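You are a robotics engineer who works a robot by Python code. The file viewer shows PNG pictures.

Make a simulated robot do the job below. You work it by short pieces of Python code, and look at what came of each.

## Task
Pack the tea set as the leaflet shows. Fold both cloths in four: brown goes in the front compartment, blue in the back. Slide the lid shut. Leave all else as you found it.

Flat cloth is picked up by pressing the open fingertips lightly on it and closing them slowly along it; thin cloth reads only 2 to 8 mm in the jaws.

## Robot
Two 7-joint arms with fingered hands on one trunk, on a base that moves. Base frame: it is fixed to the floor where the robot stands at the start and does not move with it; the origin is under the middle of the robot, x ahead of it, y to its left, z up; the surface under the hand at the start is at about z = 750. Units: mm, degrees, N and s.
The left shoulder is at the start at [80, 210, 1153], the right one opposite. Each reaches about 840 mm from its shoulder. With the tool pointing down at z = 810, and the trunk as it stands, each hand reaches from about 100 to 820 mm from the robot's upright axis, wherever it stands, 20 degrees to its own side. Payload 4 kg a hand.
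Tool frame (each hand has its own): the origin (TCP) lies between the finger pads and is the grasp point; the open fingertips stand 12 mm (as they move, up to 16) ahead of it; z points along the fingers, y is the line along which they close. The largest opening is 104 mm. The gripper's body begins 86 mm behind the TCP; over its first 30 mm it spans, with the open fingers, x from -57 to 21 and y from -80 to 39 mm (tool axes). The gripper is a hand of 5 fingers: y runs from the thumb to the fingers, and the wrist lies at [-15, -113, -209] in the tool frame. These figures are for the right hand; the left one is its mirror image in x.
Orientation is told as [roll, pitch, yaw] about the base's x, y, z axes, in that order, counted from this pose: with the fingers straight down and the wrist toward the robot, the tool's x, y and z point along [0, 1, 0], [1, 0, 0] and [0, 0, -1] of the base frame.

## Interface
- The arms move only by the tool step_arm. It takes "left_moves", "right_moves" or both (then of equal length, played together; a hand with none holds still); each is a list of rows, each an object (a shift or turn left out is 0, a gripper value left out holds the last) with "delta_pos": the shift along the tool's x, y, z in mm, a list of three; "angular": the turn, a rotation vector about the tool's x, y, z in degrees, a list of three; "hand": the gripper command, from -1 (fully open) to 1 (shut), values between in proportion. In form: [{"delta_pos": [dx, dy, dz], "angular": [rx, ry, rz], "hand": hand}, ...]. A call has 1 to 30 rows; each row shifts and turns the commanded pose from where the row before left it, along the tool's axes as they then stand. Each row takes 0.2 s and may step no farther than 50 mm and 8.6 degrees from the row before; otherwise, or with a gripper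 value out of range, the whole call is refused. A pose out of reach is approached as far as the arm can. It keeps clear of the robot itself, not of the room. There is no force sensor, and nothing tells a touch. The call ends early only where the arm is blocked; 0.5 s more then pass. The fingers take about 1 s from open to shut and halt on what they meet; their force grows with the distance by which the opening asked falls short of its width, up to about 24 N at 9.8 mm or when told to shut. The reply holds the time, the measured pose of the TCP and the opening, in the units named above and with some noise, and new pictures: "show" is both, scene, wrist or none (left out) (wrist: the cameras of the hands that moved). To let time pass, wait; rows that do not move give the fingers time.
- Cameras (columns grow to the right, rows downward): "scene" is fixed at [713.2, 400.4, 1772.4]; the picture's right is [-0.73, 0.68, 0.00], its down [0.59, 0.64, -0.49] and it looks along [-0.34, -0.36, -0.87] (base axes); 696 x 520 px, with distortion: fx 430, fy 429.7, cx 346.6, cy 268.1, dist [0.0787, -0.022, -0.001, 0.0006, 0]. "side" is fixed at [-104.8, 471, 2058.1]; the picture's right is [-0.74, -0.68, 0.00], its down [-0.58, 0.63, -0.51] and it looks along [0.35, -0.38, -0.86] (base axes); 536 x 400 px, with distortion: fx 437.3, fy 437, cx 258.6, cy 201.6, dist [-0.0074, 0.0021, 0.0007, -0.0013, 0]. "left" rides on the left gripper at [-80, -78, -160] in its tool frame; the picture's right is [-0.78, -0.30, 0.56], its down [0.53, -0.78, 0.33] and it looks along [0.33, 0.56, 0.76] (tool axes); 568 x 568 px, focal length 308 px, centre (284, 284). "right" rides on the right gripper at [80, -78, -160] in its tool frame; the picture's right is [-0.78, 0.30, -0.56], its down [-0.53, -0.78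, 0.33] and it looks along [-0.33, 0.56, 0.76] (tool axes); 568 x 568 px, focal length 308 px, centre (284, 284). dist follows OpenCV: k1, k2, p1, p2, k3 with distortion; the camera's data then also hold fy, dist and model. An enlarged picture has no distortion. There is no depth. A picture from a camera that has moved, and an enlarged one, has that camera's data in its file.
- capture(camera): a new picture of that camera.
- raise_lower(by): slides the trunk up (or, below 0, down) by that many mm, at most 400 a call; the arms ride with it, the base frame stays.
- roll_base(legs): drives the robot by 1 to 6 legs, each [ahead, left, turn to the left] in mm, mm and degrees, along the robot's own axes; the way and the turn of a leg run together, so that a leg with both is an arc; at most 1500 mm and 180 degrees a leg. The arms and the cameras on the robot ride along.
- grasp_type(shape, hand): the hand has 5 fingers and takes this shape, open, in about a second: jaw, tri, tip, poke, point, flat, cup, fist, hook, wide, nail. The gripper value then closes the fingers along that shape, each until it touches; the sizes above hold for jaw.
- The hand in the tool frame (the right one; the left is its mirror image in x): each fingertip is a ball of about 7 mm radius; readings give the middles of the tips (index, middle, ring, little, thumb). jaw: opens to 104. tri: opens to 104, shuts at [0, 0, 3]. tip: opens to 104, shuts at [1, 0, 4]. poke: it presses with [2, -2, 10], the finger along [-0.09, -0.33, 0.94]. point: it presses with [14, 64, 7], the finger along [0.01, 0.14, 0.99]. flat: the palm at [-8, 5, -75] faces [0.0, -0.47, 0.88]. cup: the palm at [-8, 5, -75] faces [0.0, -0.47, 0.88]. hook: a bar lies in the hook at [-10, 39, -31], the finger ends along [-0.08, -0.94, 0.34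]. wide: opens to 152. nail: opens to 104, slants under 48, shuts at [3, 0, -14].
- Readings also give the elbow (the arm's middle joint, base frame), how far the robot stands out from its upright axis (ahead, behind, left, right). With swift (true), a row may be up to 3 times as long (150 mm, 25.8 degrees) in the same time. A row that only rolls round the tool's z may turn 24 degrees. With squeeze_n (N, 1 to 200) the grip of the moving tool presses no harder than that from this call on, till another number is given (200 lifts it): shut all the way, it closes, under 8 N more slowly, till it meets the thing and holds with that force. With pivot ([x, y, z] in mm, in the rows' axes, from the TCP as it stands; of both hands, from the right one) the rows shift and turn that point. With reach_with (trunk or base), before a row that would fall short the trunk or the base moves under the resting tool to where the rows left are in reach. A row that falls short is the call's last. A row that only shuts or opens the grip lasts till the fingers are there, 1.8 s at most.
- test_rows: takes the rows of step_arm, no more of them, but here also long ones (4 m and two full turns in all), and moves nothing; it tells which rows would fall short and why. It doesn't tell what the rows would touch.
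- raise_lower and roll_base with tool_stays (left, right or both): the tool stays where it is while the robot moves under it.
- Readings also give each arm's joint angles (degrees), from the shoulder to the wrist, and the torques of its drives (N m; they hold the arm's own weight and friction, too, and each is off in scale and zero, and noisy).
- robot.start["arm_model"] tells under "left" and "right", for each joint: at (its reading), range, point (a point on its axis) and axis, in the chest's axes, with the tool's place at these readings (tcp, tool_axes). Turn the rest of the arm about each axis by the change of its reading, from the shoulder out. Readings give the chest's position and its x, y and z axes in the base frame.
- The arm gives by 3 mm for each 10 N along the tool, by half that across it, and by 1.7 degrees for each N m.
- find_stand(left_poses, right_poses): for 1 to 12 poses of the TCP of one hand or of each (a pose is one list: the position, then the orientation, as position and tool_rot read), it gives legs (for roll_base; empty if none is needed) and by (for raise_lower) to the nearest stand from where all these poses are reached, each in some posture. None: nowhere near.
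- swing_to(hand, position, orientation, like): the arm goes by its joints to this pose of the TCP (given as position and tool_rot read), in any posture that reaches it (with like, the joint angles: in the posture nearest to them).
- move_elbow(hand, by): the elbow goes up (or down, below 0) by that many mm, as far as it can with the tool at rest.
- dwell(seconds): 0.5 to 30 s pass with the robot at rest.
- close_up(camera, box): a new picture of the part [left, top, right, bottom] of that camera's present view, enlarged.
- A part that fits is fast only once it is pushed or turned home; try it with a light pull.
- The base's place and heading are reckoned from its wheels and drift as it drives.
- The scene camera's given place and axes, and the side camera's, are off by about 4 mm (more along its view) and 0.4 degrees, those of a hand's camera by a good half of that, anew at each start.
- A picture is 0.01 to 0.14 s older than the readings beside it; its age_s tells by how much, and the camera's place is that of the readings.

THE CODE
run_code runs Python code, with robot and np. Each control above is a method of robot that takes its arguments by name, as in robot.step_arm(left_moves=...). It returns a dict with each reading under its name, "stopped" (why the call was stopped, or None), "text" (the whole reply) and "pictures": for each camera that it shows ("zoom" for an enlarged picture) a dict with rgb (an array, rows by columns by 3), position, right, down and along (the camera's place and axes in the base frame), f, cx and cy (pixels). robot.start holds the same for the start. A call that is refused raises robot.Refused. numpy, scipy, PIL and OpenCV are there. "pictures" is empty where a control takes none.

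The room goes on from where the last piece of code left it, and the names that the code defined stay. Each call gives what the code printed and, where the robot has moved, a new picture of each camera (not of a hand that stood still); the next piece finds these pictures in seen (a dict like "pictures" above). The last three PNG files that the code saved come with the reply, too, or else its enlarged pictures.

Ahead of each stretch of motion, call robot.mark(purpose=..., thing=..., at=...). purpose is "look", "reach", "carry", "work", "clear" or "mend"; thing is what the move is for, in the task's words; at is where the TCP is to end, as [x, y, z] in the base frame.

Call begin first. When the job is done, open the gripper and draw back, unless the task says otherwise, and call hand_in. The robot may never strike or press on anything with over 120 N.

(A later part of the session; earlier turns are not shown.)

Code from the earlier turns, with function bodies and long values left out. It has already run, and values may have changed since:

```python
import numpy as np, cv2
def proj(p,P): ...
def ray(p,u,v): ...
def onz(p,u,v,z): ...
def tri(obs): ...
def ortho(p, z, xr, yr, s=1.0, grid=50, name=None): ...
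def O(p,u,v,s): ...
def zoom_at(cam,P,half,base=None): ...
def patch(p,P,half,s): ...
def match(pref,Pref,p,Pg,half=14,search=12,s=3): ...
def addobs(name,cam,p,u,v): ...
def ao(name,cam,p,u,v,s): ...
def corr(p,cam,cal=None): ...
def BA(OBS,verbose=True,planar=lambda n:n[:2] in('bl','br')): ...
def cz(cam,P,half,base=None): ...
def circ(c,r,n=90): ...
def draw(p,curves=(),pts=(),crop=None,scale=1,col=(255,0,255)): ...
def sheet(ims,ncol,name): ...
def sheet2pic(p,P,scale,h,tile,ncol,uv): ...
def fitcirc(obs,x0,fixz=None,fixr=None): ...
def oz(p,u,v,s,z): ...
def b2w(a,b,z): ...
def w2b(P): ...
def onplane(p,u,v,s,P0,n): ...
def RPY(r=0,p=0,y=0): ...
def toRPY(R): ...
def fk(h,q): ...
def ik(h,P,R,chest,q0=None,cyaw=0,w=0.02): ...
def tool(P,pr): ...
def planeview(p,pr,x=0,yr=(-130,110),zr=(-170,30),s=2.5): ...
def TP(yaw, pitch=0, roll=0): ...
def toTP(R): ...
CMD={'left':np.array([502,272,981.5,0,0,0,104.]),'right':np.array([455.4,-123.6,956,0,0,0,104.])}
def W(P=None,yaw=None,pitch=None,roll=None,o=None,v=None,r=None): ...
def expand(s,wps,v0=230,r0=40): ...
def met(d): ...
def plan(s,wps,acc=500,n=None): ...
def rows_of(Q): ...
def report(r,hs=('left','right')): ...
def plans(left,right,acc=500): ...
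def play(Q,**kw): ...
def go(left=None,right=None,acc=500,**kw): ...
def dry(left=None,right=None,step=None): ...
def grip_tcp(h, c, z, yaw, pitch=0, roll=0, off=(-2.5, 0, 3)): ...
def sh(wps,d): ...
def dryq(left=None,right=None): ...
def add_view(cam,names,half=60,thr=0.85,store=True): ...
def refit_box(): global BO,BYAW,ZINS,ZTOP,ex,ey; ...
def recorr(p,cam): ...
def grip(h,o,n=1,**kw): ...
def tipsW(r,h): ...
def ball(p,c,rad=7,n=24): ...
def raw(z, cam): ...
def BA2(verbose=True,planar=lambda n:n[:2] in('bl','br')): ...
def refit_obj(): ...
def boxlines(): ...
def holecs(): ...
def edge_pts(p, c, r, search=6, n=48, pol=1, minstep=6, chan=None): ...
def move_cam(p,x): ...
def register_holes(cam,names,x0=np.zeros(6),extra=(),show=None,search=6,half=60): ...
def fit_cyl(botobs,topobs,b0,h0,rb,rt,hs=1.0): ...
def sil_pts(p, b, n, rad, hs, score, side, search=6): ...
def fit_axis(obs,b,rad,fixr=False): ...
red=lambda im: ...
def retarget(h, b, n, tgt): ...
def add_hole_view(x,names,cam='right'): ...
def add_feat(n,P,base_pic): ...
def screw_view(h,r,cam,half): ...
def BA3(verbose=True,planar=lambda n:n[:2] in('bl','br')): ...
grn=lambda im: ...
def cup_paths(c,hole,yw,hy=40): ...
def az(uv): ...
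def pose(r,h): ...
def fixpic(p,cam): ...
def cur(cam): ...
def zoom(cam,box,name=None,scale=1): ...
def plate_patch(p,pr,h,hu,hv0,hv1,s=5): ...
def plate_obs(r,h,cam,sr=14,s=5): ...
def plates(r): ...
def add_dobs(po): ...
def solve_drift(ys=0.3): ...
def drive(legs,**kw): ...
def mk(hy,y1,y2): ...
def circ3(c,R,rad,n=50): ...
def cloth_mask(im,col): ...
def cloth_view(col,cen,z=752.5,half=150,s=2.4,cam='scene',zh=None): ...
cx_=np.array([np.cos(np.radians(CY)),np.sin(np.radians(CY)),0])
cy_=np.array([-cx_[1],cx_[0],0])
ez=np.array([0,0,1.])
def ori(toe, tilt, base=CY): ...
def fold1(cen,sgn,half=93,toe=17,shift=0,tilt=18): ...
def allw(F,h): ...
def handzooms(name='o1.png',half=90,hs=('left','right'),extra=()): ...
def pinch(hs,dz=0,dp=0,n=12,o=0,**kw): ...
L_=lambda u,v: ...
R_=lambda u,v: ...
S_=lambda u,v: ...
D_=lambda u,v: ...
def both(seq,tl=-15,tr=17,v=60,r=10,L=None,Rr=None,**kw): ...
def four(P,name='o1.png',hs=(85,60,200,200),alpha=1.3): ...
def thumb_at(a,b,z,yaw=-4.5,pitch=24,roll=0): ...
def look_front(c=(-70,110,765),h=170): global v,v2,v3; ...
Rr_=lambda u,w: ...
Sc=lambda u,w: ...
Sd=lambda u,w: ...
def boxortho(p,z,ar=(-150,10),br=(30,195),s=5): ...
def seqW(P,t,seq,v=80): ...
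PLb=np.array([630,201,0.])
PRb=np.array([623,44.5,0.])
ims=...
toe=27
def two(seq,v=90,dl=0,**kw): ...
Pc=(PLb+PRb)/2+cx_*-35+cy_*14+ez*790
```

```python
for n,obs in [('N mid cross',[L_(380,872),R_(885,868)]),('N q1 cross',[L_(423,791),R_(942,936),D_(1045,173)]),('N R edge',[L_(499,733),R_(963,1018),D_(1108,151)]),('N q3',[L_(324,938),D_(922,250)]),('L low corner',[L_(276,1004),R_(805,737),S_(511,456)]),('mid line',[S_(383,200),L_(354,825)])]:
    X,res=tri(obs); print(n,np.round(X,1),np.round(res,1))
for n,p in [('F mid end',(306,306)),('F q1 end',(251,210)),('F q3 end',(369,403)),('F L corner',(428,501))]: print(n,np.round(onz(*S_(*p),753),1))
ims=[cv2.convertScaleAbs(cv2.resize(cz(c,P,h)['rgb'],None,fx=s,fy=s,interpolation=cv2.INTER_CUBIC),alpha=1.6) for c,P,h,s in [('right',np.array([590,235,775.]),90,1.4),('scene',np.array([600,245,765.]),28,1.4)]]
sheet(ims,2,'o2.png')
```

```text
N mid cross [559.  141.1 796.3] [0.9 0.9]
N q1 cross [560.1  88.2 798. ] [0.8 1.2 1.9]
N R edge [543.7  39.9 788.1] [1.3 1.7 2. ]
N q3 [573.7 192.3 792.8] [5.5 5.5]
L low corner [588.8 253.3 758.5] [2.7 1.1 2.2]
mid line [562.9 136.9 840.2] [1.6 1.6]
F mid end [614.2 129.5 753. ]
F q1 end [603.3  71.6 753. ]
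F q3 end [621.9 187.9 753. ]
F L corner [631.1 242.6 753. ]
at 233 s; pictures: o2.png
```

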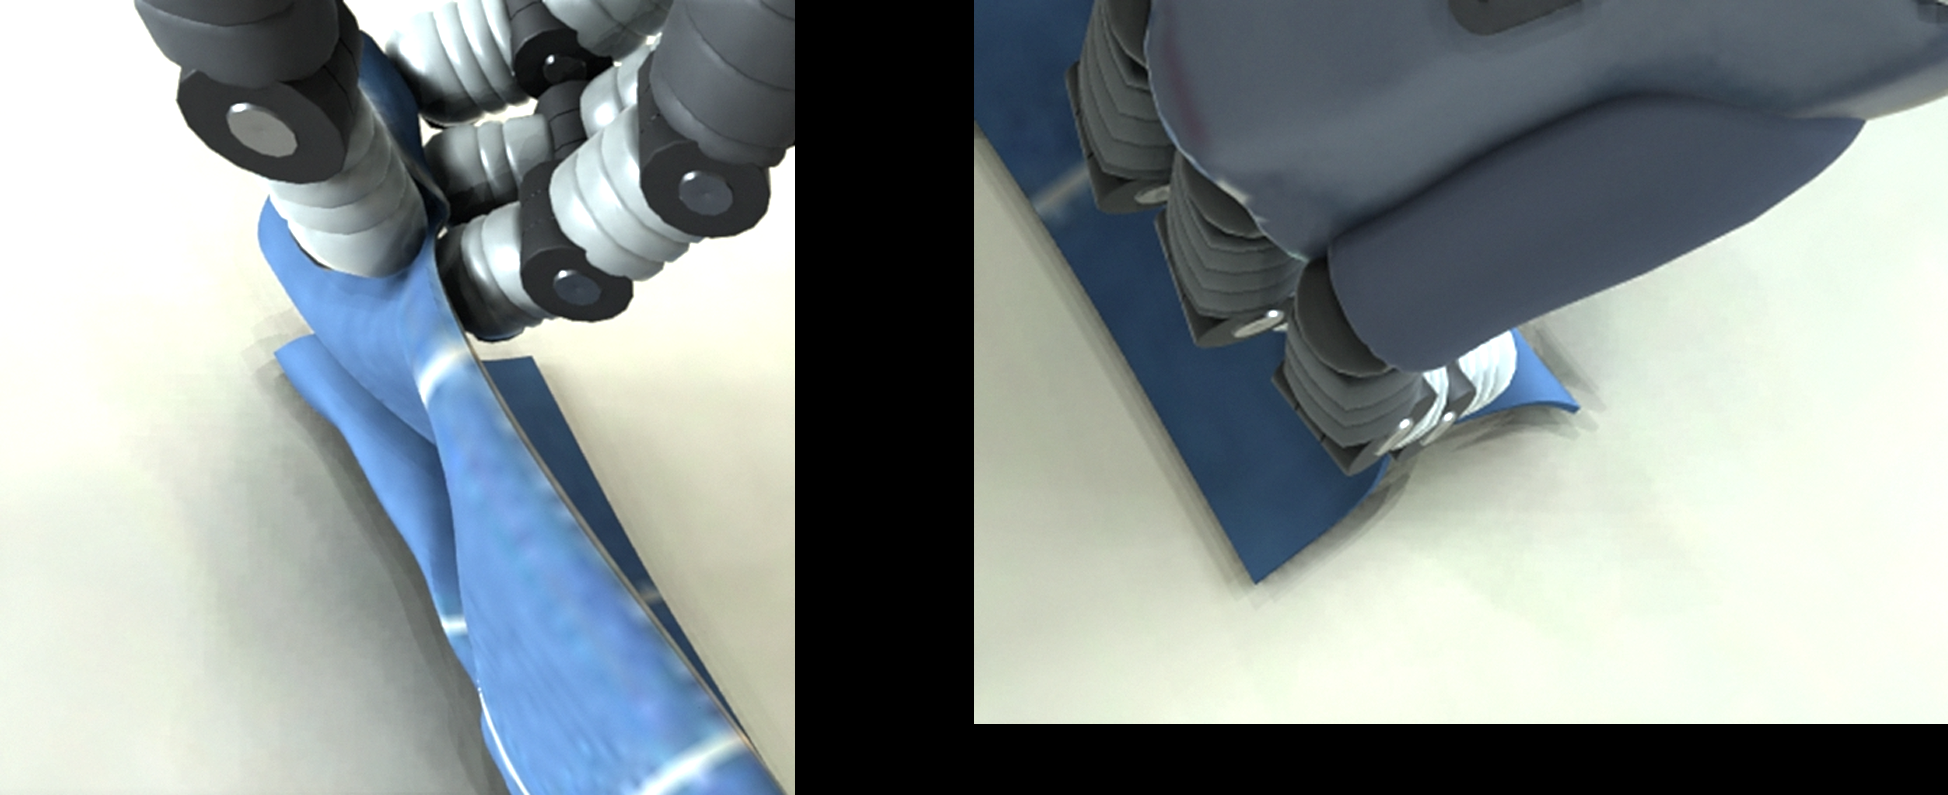

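```python
toe=22
r=two([(-68,17,812,-3),(-97,18,786,-6),(-116,19,773,-8)],v=50,dl=0)
Pc=(PLb+PRb)/2+cx_*-70+cy_*14+ez*760
vs=four(Pc,hs=(75,60,250,250))
```

```text
left P [514.6 227.3 774.6] ypr [-25.4  -7.4  -2.9] err [-0.7  0.7  1.6] [ 0.1 -0.1  0.1] open 8.7 q [10.2, 21.5, -20.6, 80.3, 17.4, -72.2, -14.3] el [160.4, 344.2, 923.0]
right P [508.5  71.1 775.9] ypr [18.9 -7.5  3.1] err [0.2 1.  2.9] [ 0.1  0.1 -0. ] open 3.5 q [20.1, 31.8, -58.6, 78.8, 20.0, -67.0, 20.3] el [200.7, -170.6, 947.4]
t 235.5 chest [-8.9, 107.7, 1208.2] base [-12.7, 110.7, -0.4] stopped None
at 236 s; pictures: scene, right, left, side, o1.png
```

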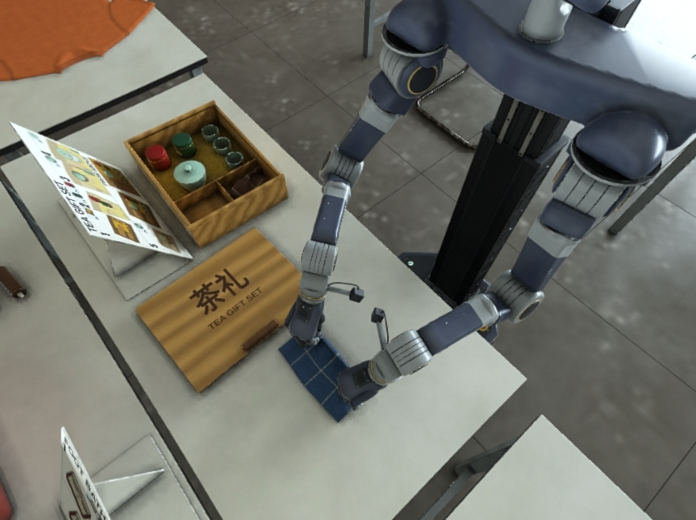

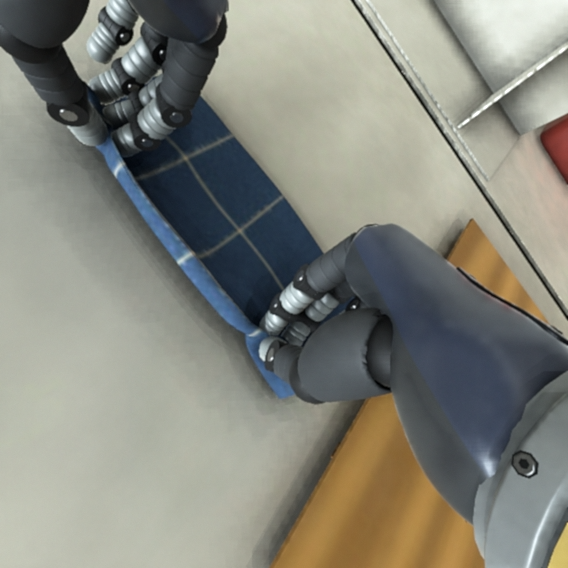

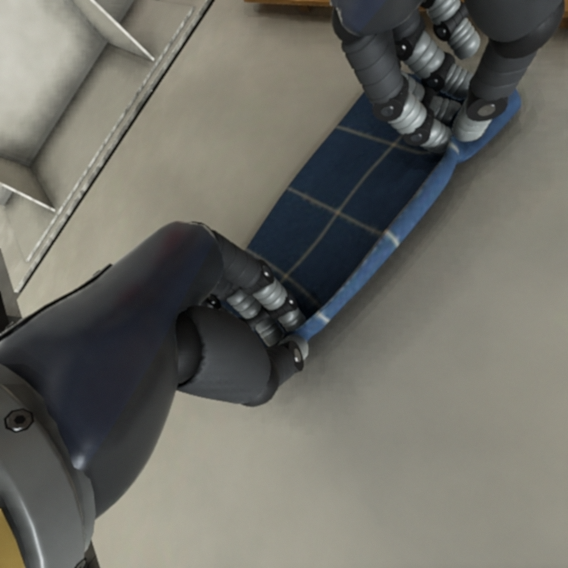

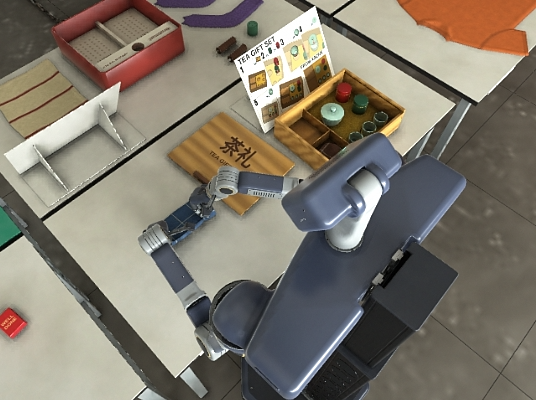

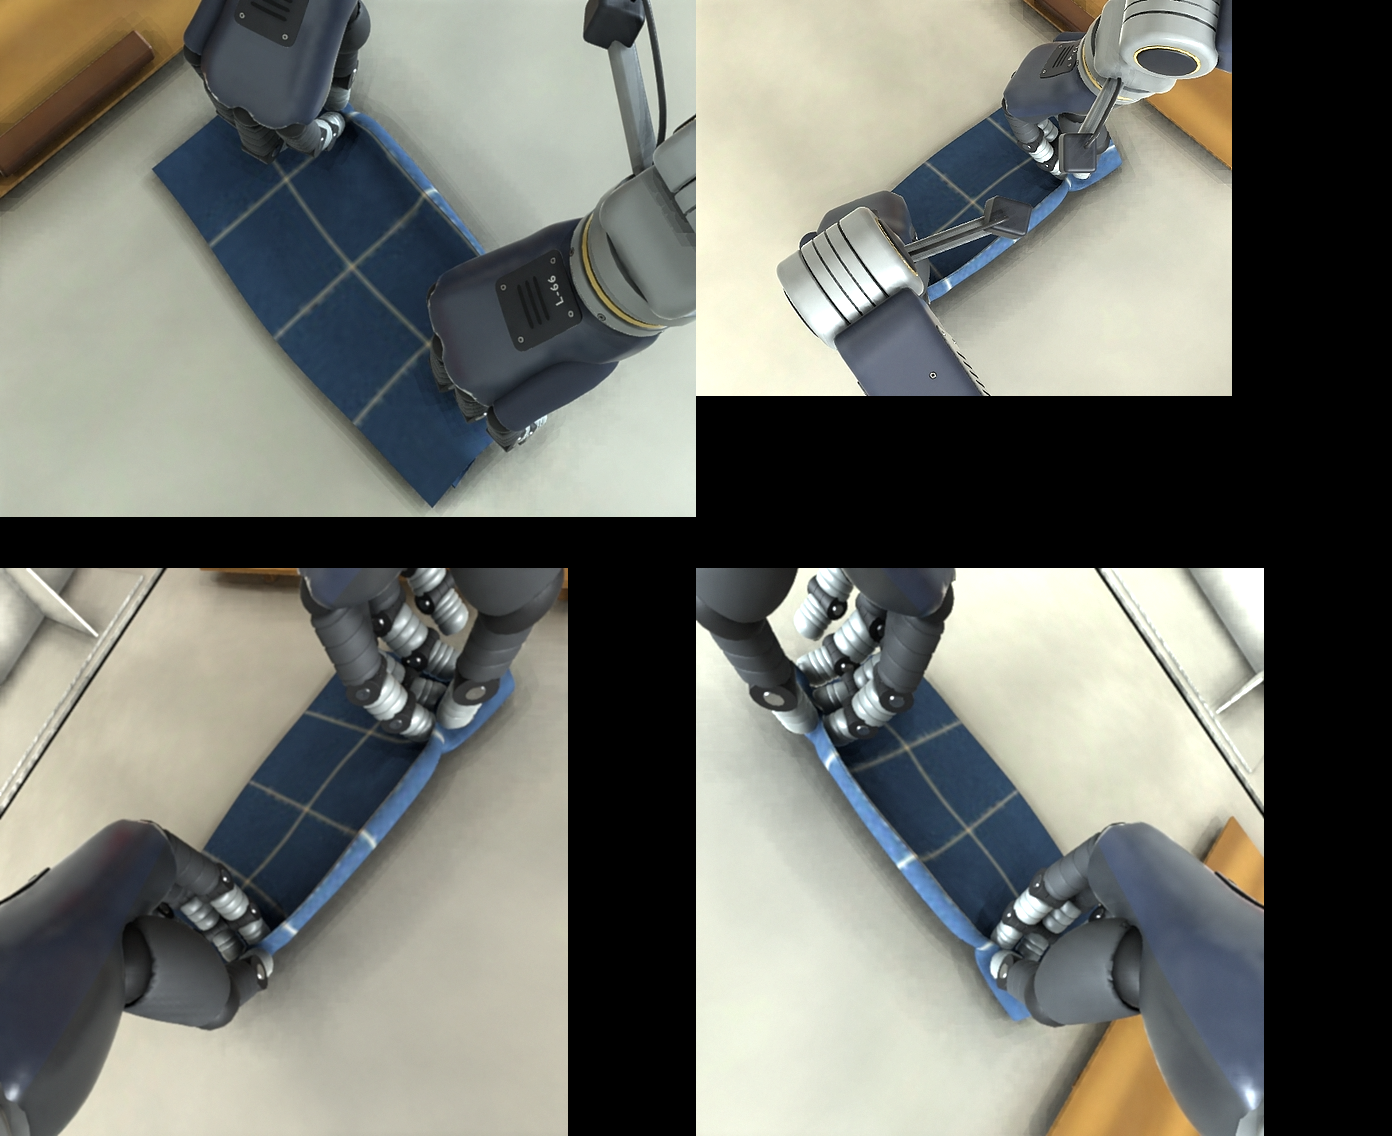

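```python
cl,cr=CMD['left'][:3].copy(),CMD['right'][:3].copy()
robot.mark(purpose='clear',thing='blue cloth',at=[535,95,865])
wl=[W(cl+[-2,0,8],o=24,v=18),W(cl+[-6,10,55],o=30,v=110),W([480,370,885],-18,0,0,o=44,v=200,r=20)]
wr=[W(cr+[-2,0,8],o=24,v=18),W(cr+[-4,0,55],o=30,v=110),W([535,95,865],55,2,0,o=48,v=200,r=35)]
r=go(left=wl,right=wr)
Pc=np.array([550,143,756.])
vs={'scene':cz('scene',Pc,85),'side':cz('side',Pc,65),'right':cur('right'),'left':cur('left')}
sheet([cv2.convertScaleAbs(ortho(p,754,(460,650),(0,290),s=3,grid=50),alpha=1.5) for p in vs.values()],2,'o1.png')
```

```text
left P [481.6 371.2 886.3] ypr [-18.2  -0.    0.2] err [1.6 1.2 1.3] [ 0.2 -0.1 -0.2] open 42.3 q [26.9, 19.1, -10.4, 103.8, 22.9, -90.0, -27.1] el [138.7, 355.6, 919.6]
right P [535.6  96.1 866.4] ypr [55.2  2.   0.2] err [0.6 1.1 1.4] [0.1 0.2 0.2] open 47.1 q [21.6, 44.3, -56.4, 78.8, 50.3, -67.0, -20.8] el [249.6, -190.2, 985.1]
t 240.3 chest [-8.7, 108.0, 1208.0] base [-12.7, 110.7, -0.4] stopped None
at 240 s; pictures: scene, right, left, side, o1.png
```

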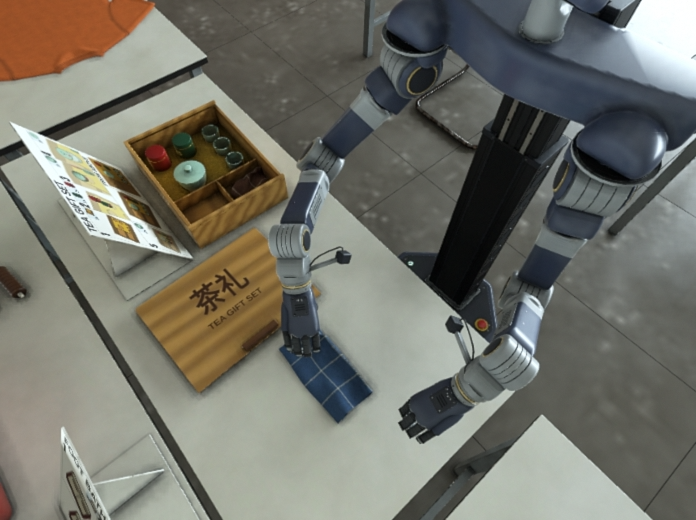

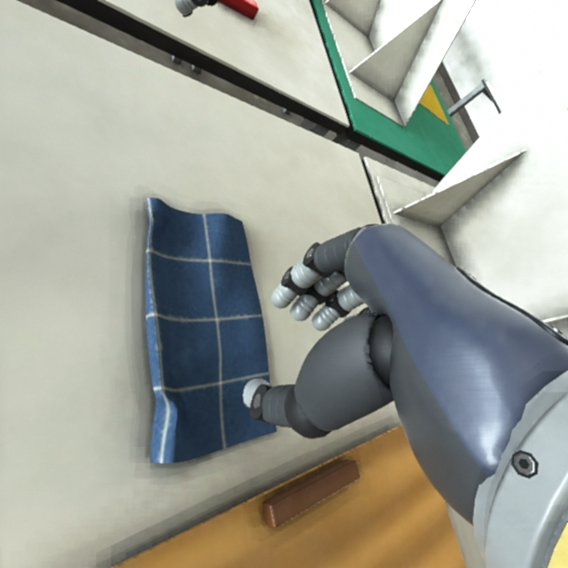

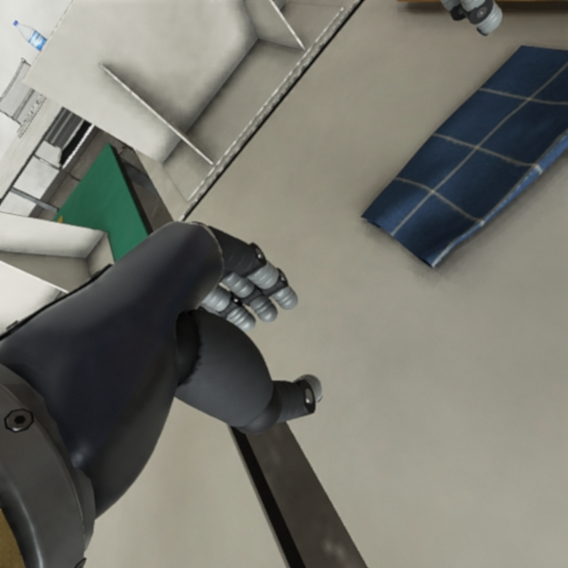

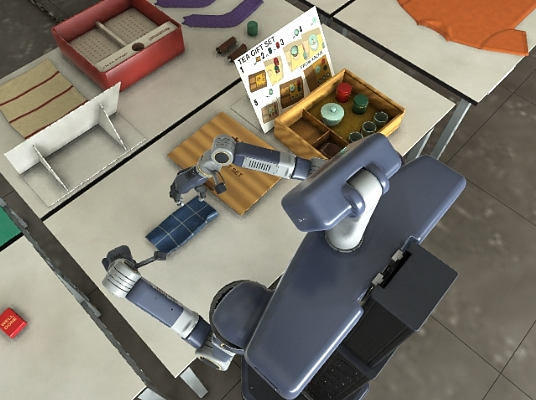

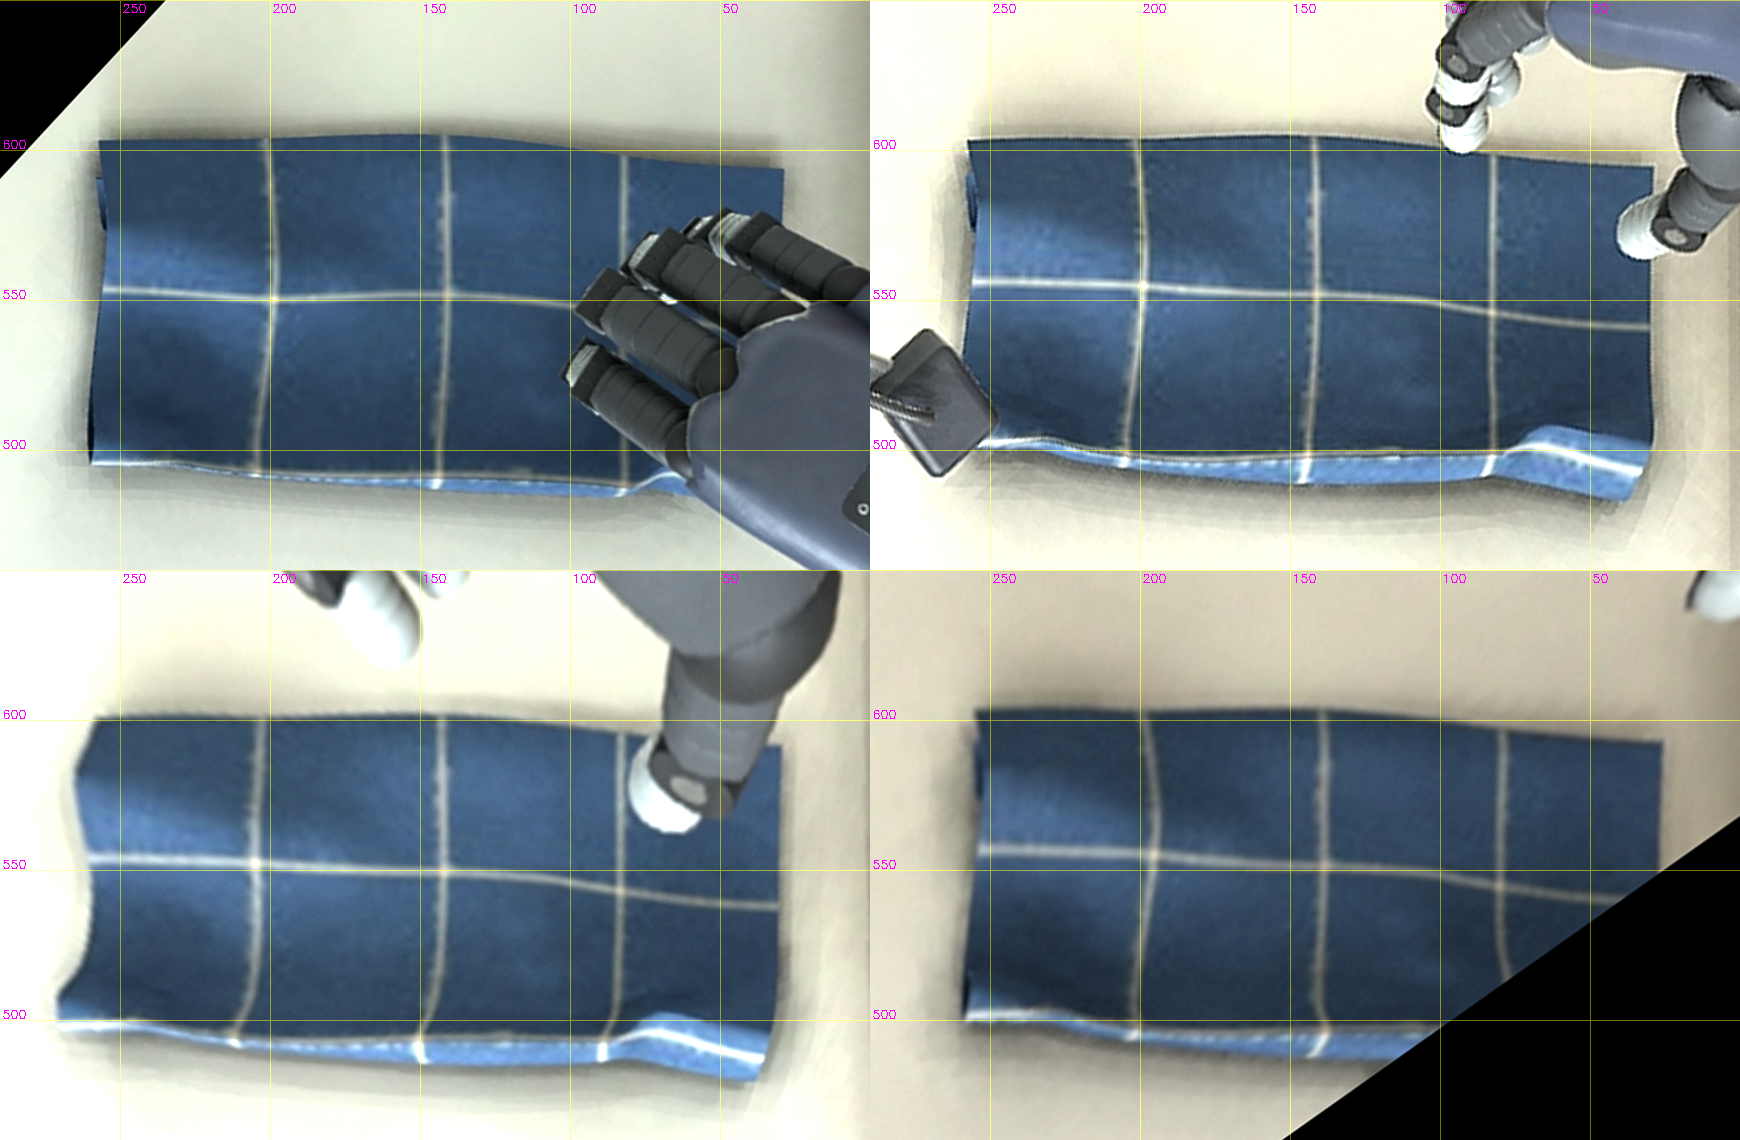

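```python
P2=np.array([541,134.5,0.])
robot.mark(purpose='reach',thing='blue cloth',at=[541,134.5,761])
r=go(right=[W(P2+ez*810,88.4,1,0,o=48,v=120,r=35),W(P2+ez*772,v=80)])
tq={h:np.array(r[h+'_joint torques']) for h in CMD}
print(np.round(tipsW(r,'right'),1))
e=pose(r,'right')[0]-CMD['right'][:3]
r=go(right=[W(P2-[e[0],e[1],0]+ez*(761.2-min(e[2],1.5)),v=20)])
print(np.array(r['right_joint torques'])-tq['right'],np.round(tipsW(r,'right'),1))
vs=four(P2+ez*755,hs=(75,60,150,200))
```

```text
right P [541.5 134.9 773.3] ypr [88.4  1.1  0.3] err [0.5 0.4 1.3] [ 0.1  0.3 -0. ] open 47.1 q [5.0, 51.8, -54.3, 42.1, 76.5, -65.1, -71.2] el [290.4, -139.3, 1014.3]
t 242.8 chest [-8.3, 110.4, 1207.2] base [-12.7, 110.7, -0.4] stopped None
[[536.2 166.  770.5]
 [553.5 166.1 770. ]
 [569.  165.3 774.6]
 [585.6 166.1 785.7]
 [540.7 102.9 770. ]]
right P [540.7 135.9 763.5] ypr [88.4  1.1  0. ] err [0.2 1.8 3.6] [ 0.1 -0.  -0. ] open 47.4 q [4.0, 51.4, -53.9, 40.1, 76.8, -64.0, -72.8] el [292.2, -134.3, 1009.2]
t 243.9 chest [-8.8, 110.4, 1207.3] base [-12.7, 110.7, -0.4] stopped None
[-0.5 -0.3 -0.7 -1.1 -0.3 -0.  -0. ] [[535.4 167.  760.7]
 [552.7 167.1 760.3]
 [568.2 166.3 764.9]
 [584.7 167.1 776.1]
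 [539.9 103.9 760.2]]
at 244 s; pictures: scene, right, side, o1.png
```

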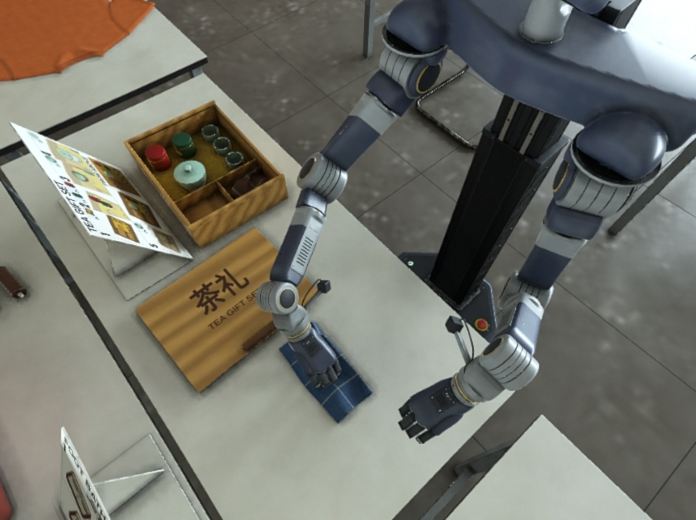

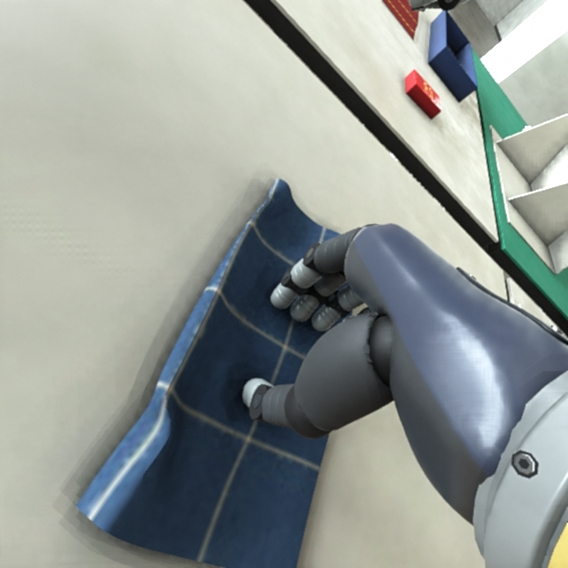

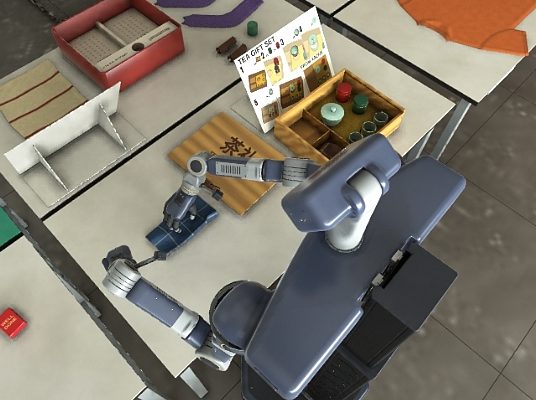

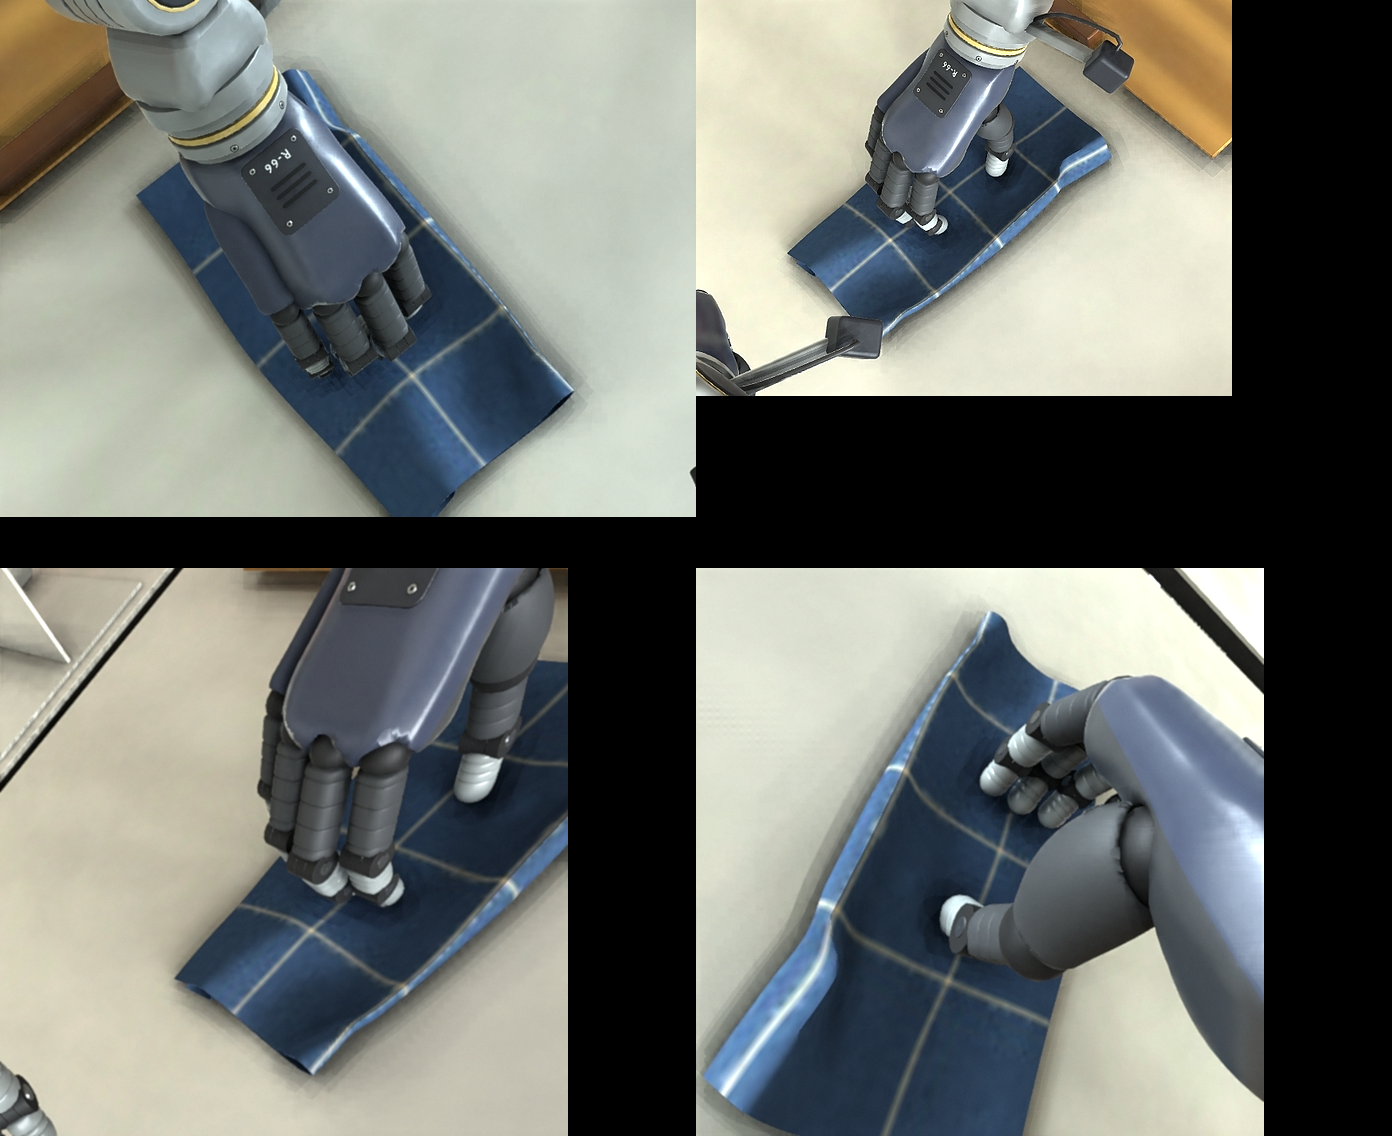

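```python
robot.mark(purpose='work',thing='blue cloth (second fold)',at=[541,134.5,810])
r=pinch(['right'],dz=0,dp=-0.5,n=14,o=0,squeeze_n=12)
vs=four(P2+ez*760,hs=(75,60,130,170))
```

```text
right P [540.7 135.7 762. ] ypr [88.4  0.8 -0.2] err [0.2 1.6 2.1] [ 0.3 -0.2 -0. ] open 13.8 q [4.2, 51.1, -54.2, 40.6, 76.2, -63.7, -72.4] el [290.1, -135.1, 1012.7]
t 248.3 chest [-8.6, 110.4, 1207.2] base [-12.7, 110.7, -0.4] stopped None
right [[6.1, 12.2, 3.6], [-11.5, 12.8, 3.0], [-27.1, 10.3, 0.7], [-42.8, 10.2, -11.5], [1.5, -2.7, 0.4]] [-0.1 -0.8 -0.6 -0.8 -0.2 -0.2 -0. ] [751.5 752.2 754.5 766.8 754.6]
at 248 s; pictures: scene, right, side, o1.png
```

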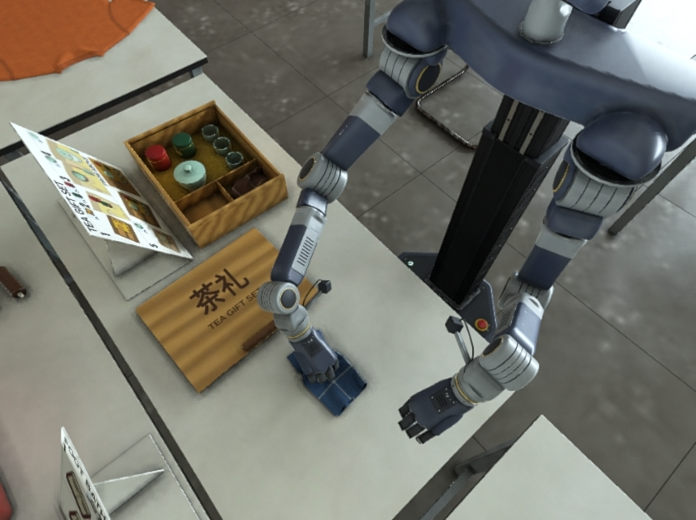

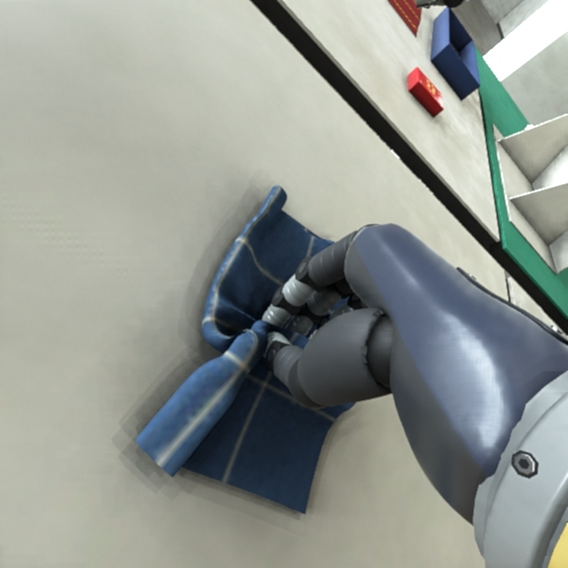

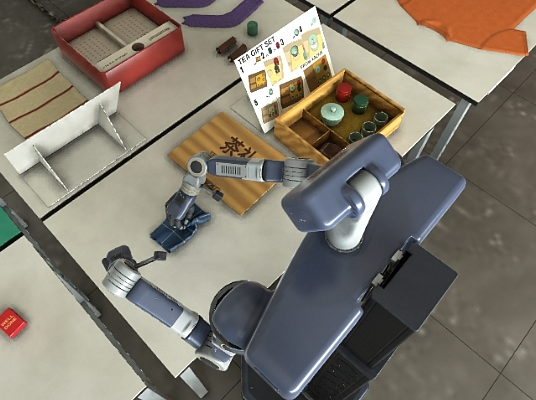

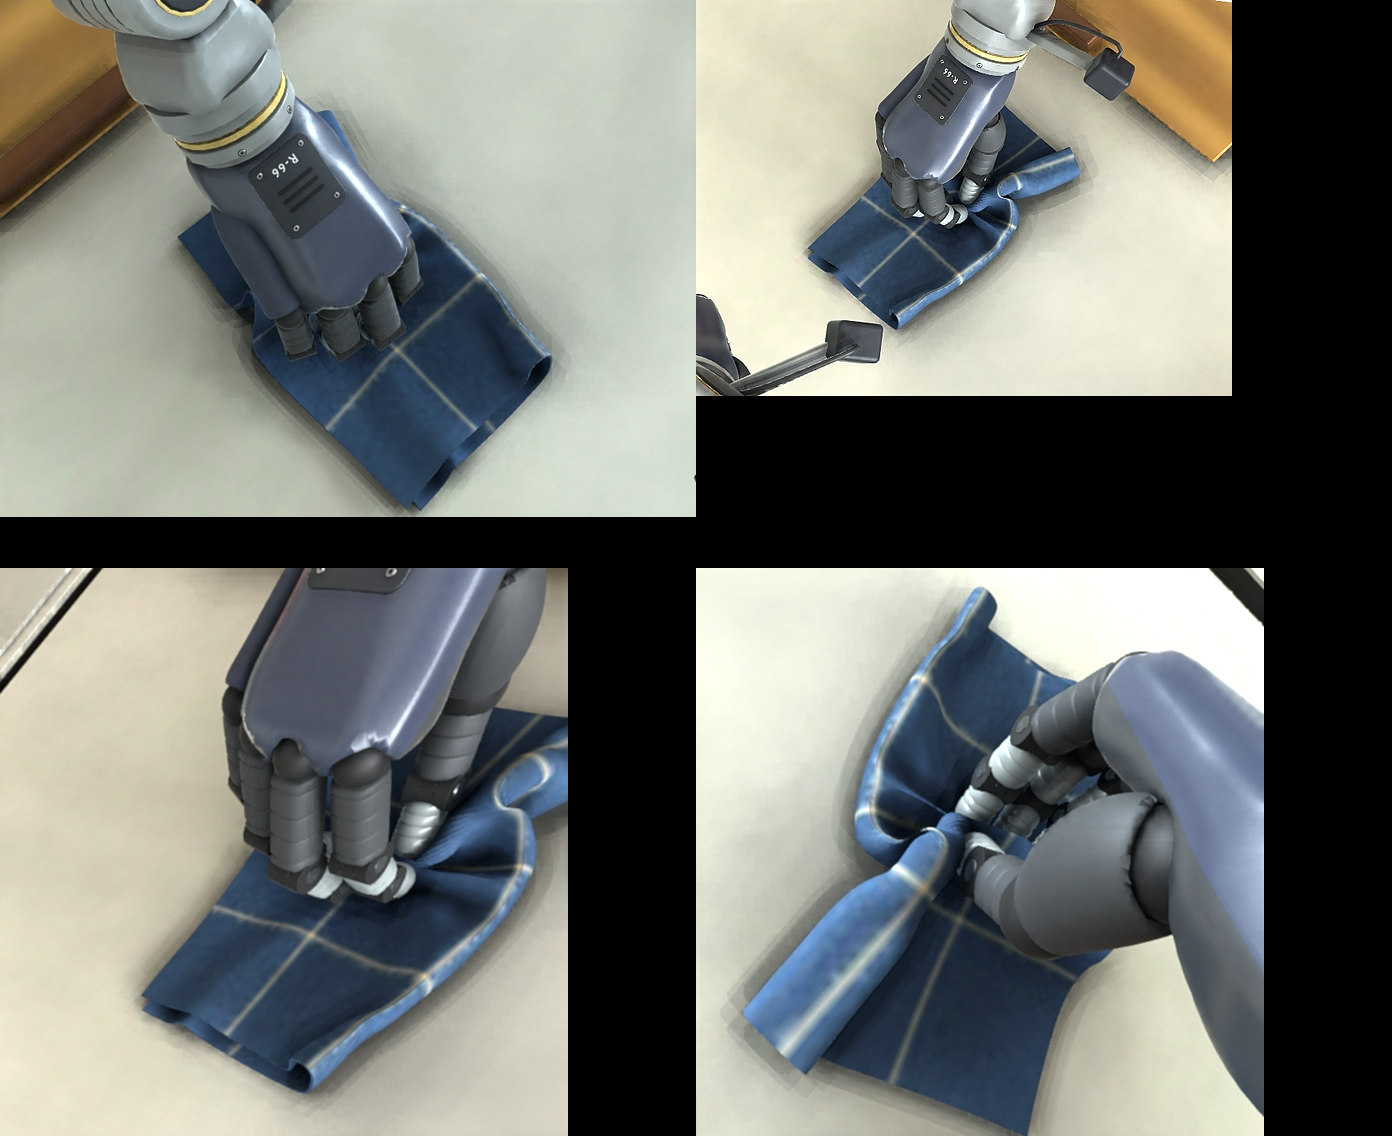

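```python
r=go(right=[W(P2+ez*766,v=8),W(P2+ez*812,v=60)])
print(r['right_fingertips'])
vs=four(P2+ez*775,hs=(75,60,130,190))
```

```text
right P [539.7 135.  813.3] ypr [88.4  0.8 -0.2] err [-1.3  0.5  1.3] [ 0.3 -0.2 -0. ] open 13.3 q [7.4, 53.0, -54.2, 49.7, 73.8, -69.1, -64.8] el [292.9, -149.7, 1015.7]
t 250.3 chest [-8.4, 110.3, 1207.2] base [-12.7, 110.7, -0.4] stopped None
[[6.4, 13.1, 3.8], [-11.5, 12.8, 3.0], [-27.2, 8.9, 0.2], [-42.8, 10.2, -11.5], [1.5, -2.7, 0.4]]
at 250 s; pictures: scene, right, side, o1.png
```

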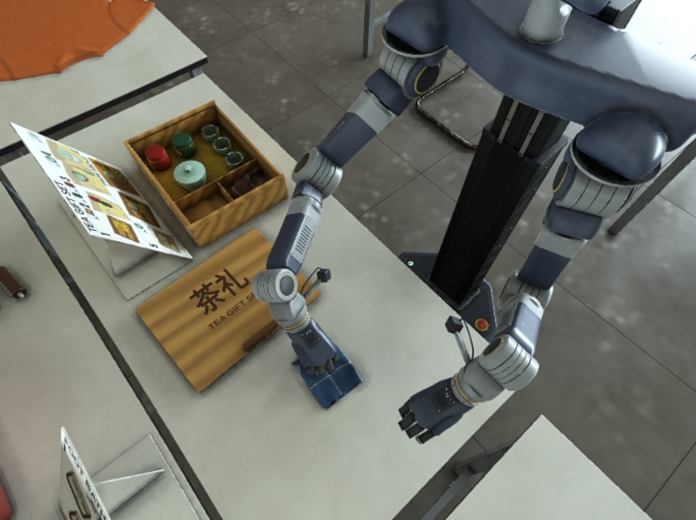

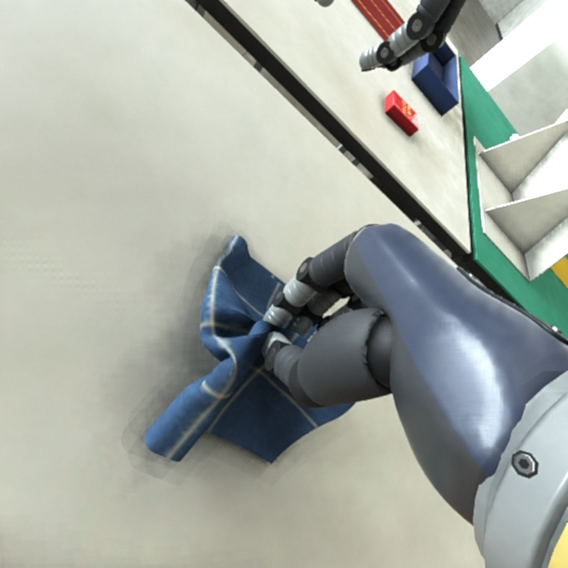

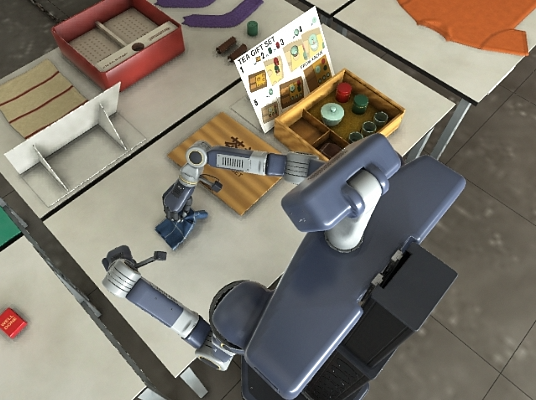

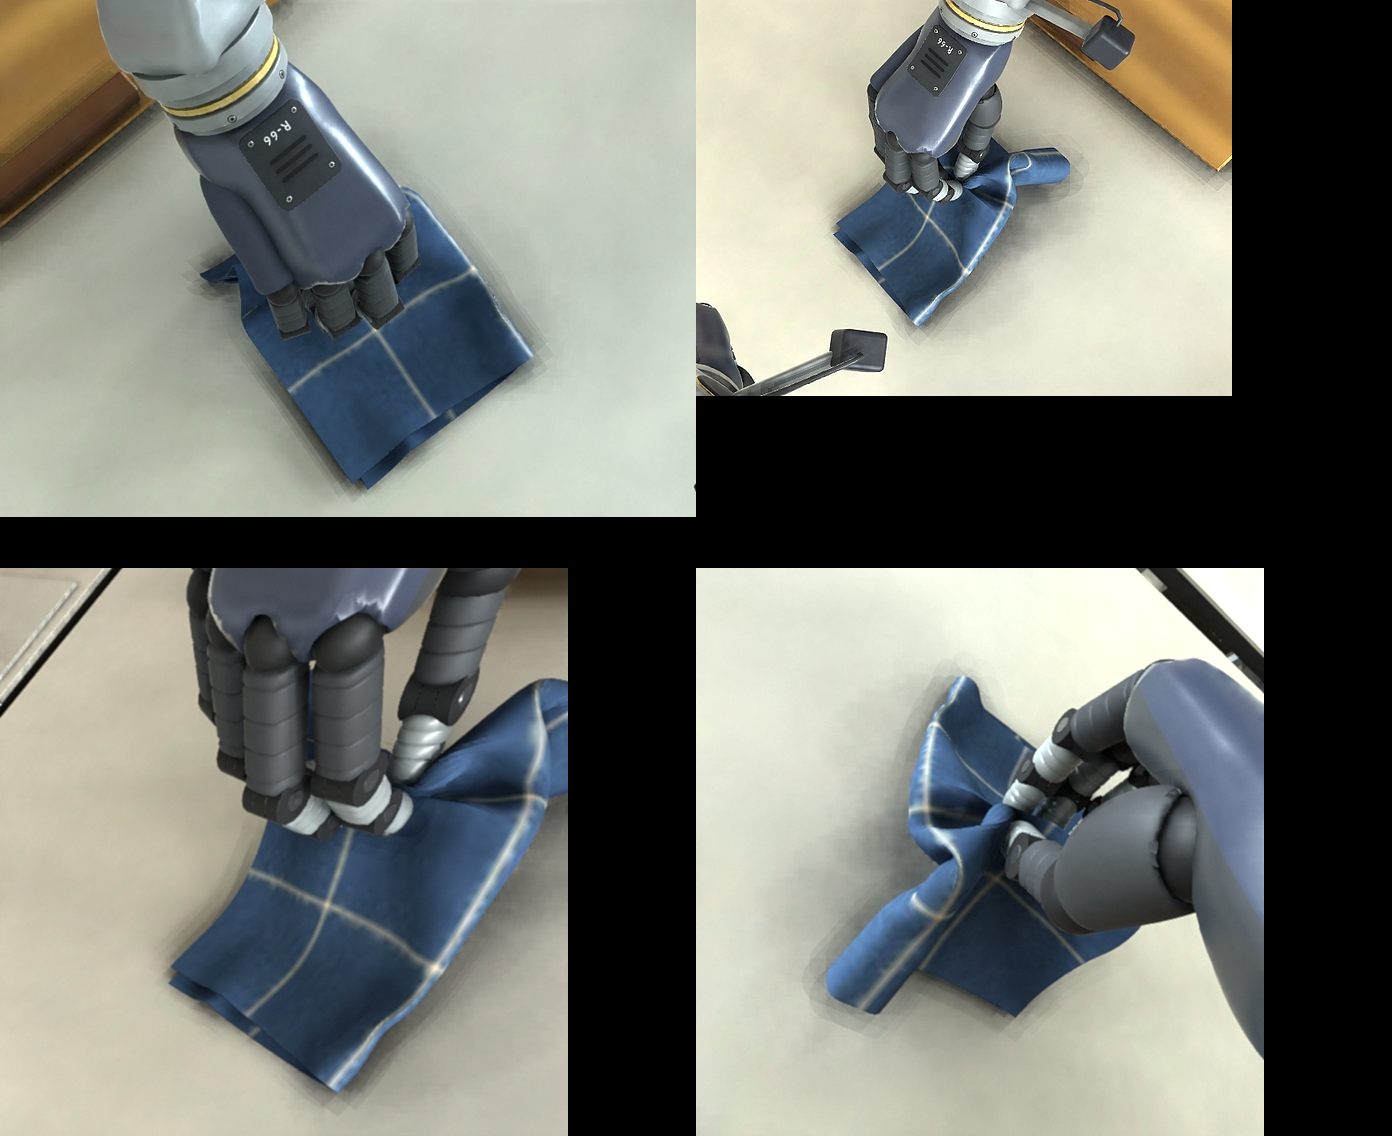

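```python
robot.mark(purpose='carry',thing='blue cloth',at=[float(x) for x in b2w(30,114,900)])
r=go(right=[W(P2+[-2,-3,880],v=110),W([530,100,915],75,0,0,v=120,r=25)])
print(r['right_fingertips'])
Pc=pose(r,'right')[0]-ez*55
vs=four(Pc,hs=(65,50,130,190))
```

```text
right P [530.1  99.2 918.5] ypr [75.3  0.2  0.3] err [ 0.1 -0.8  3.5] [0.3 0.2 0.3] open 13.3 q [18.3, 55.3, -54.3, 72.6, 67.7, -77.6, -38.9] el [289.1, -193.2, 1029.4]
t 252.2 chest [-9.4, 110.2, 1208.8] base [-12.7, 110.7, -0.4] stopped None
[[6.4, 13.1, 3.8], [-11.5, 12.8, 3.0], [-27.2, 8.9, 0.2], [-42.8, 10.2, -11.5], [1.5, -2.7, 0.4]]
at 253 s; pictures: scene, right, side, o1.png
```

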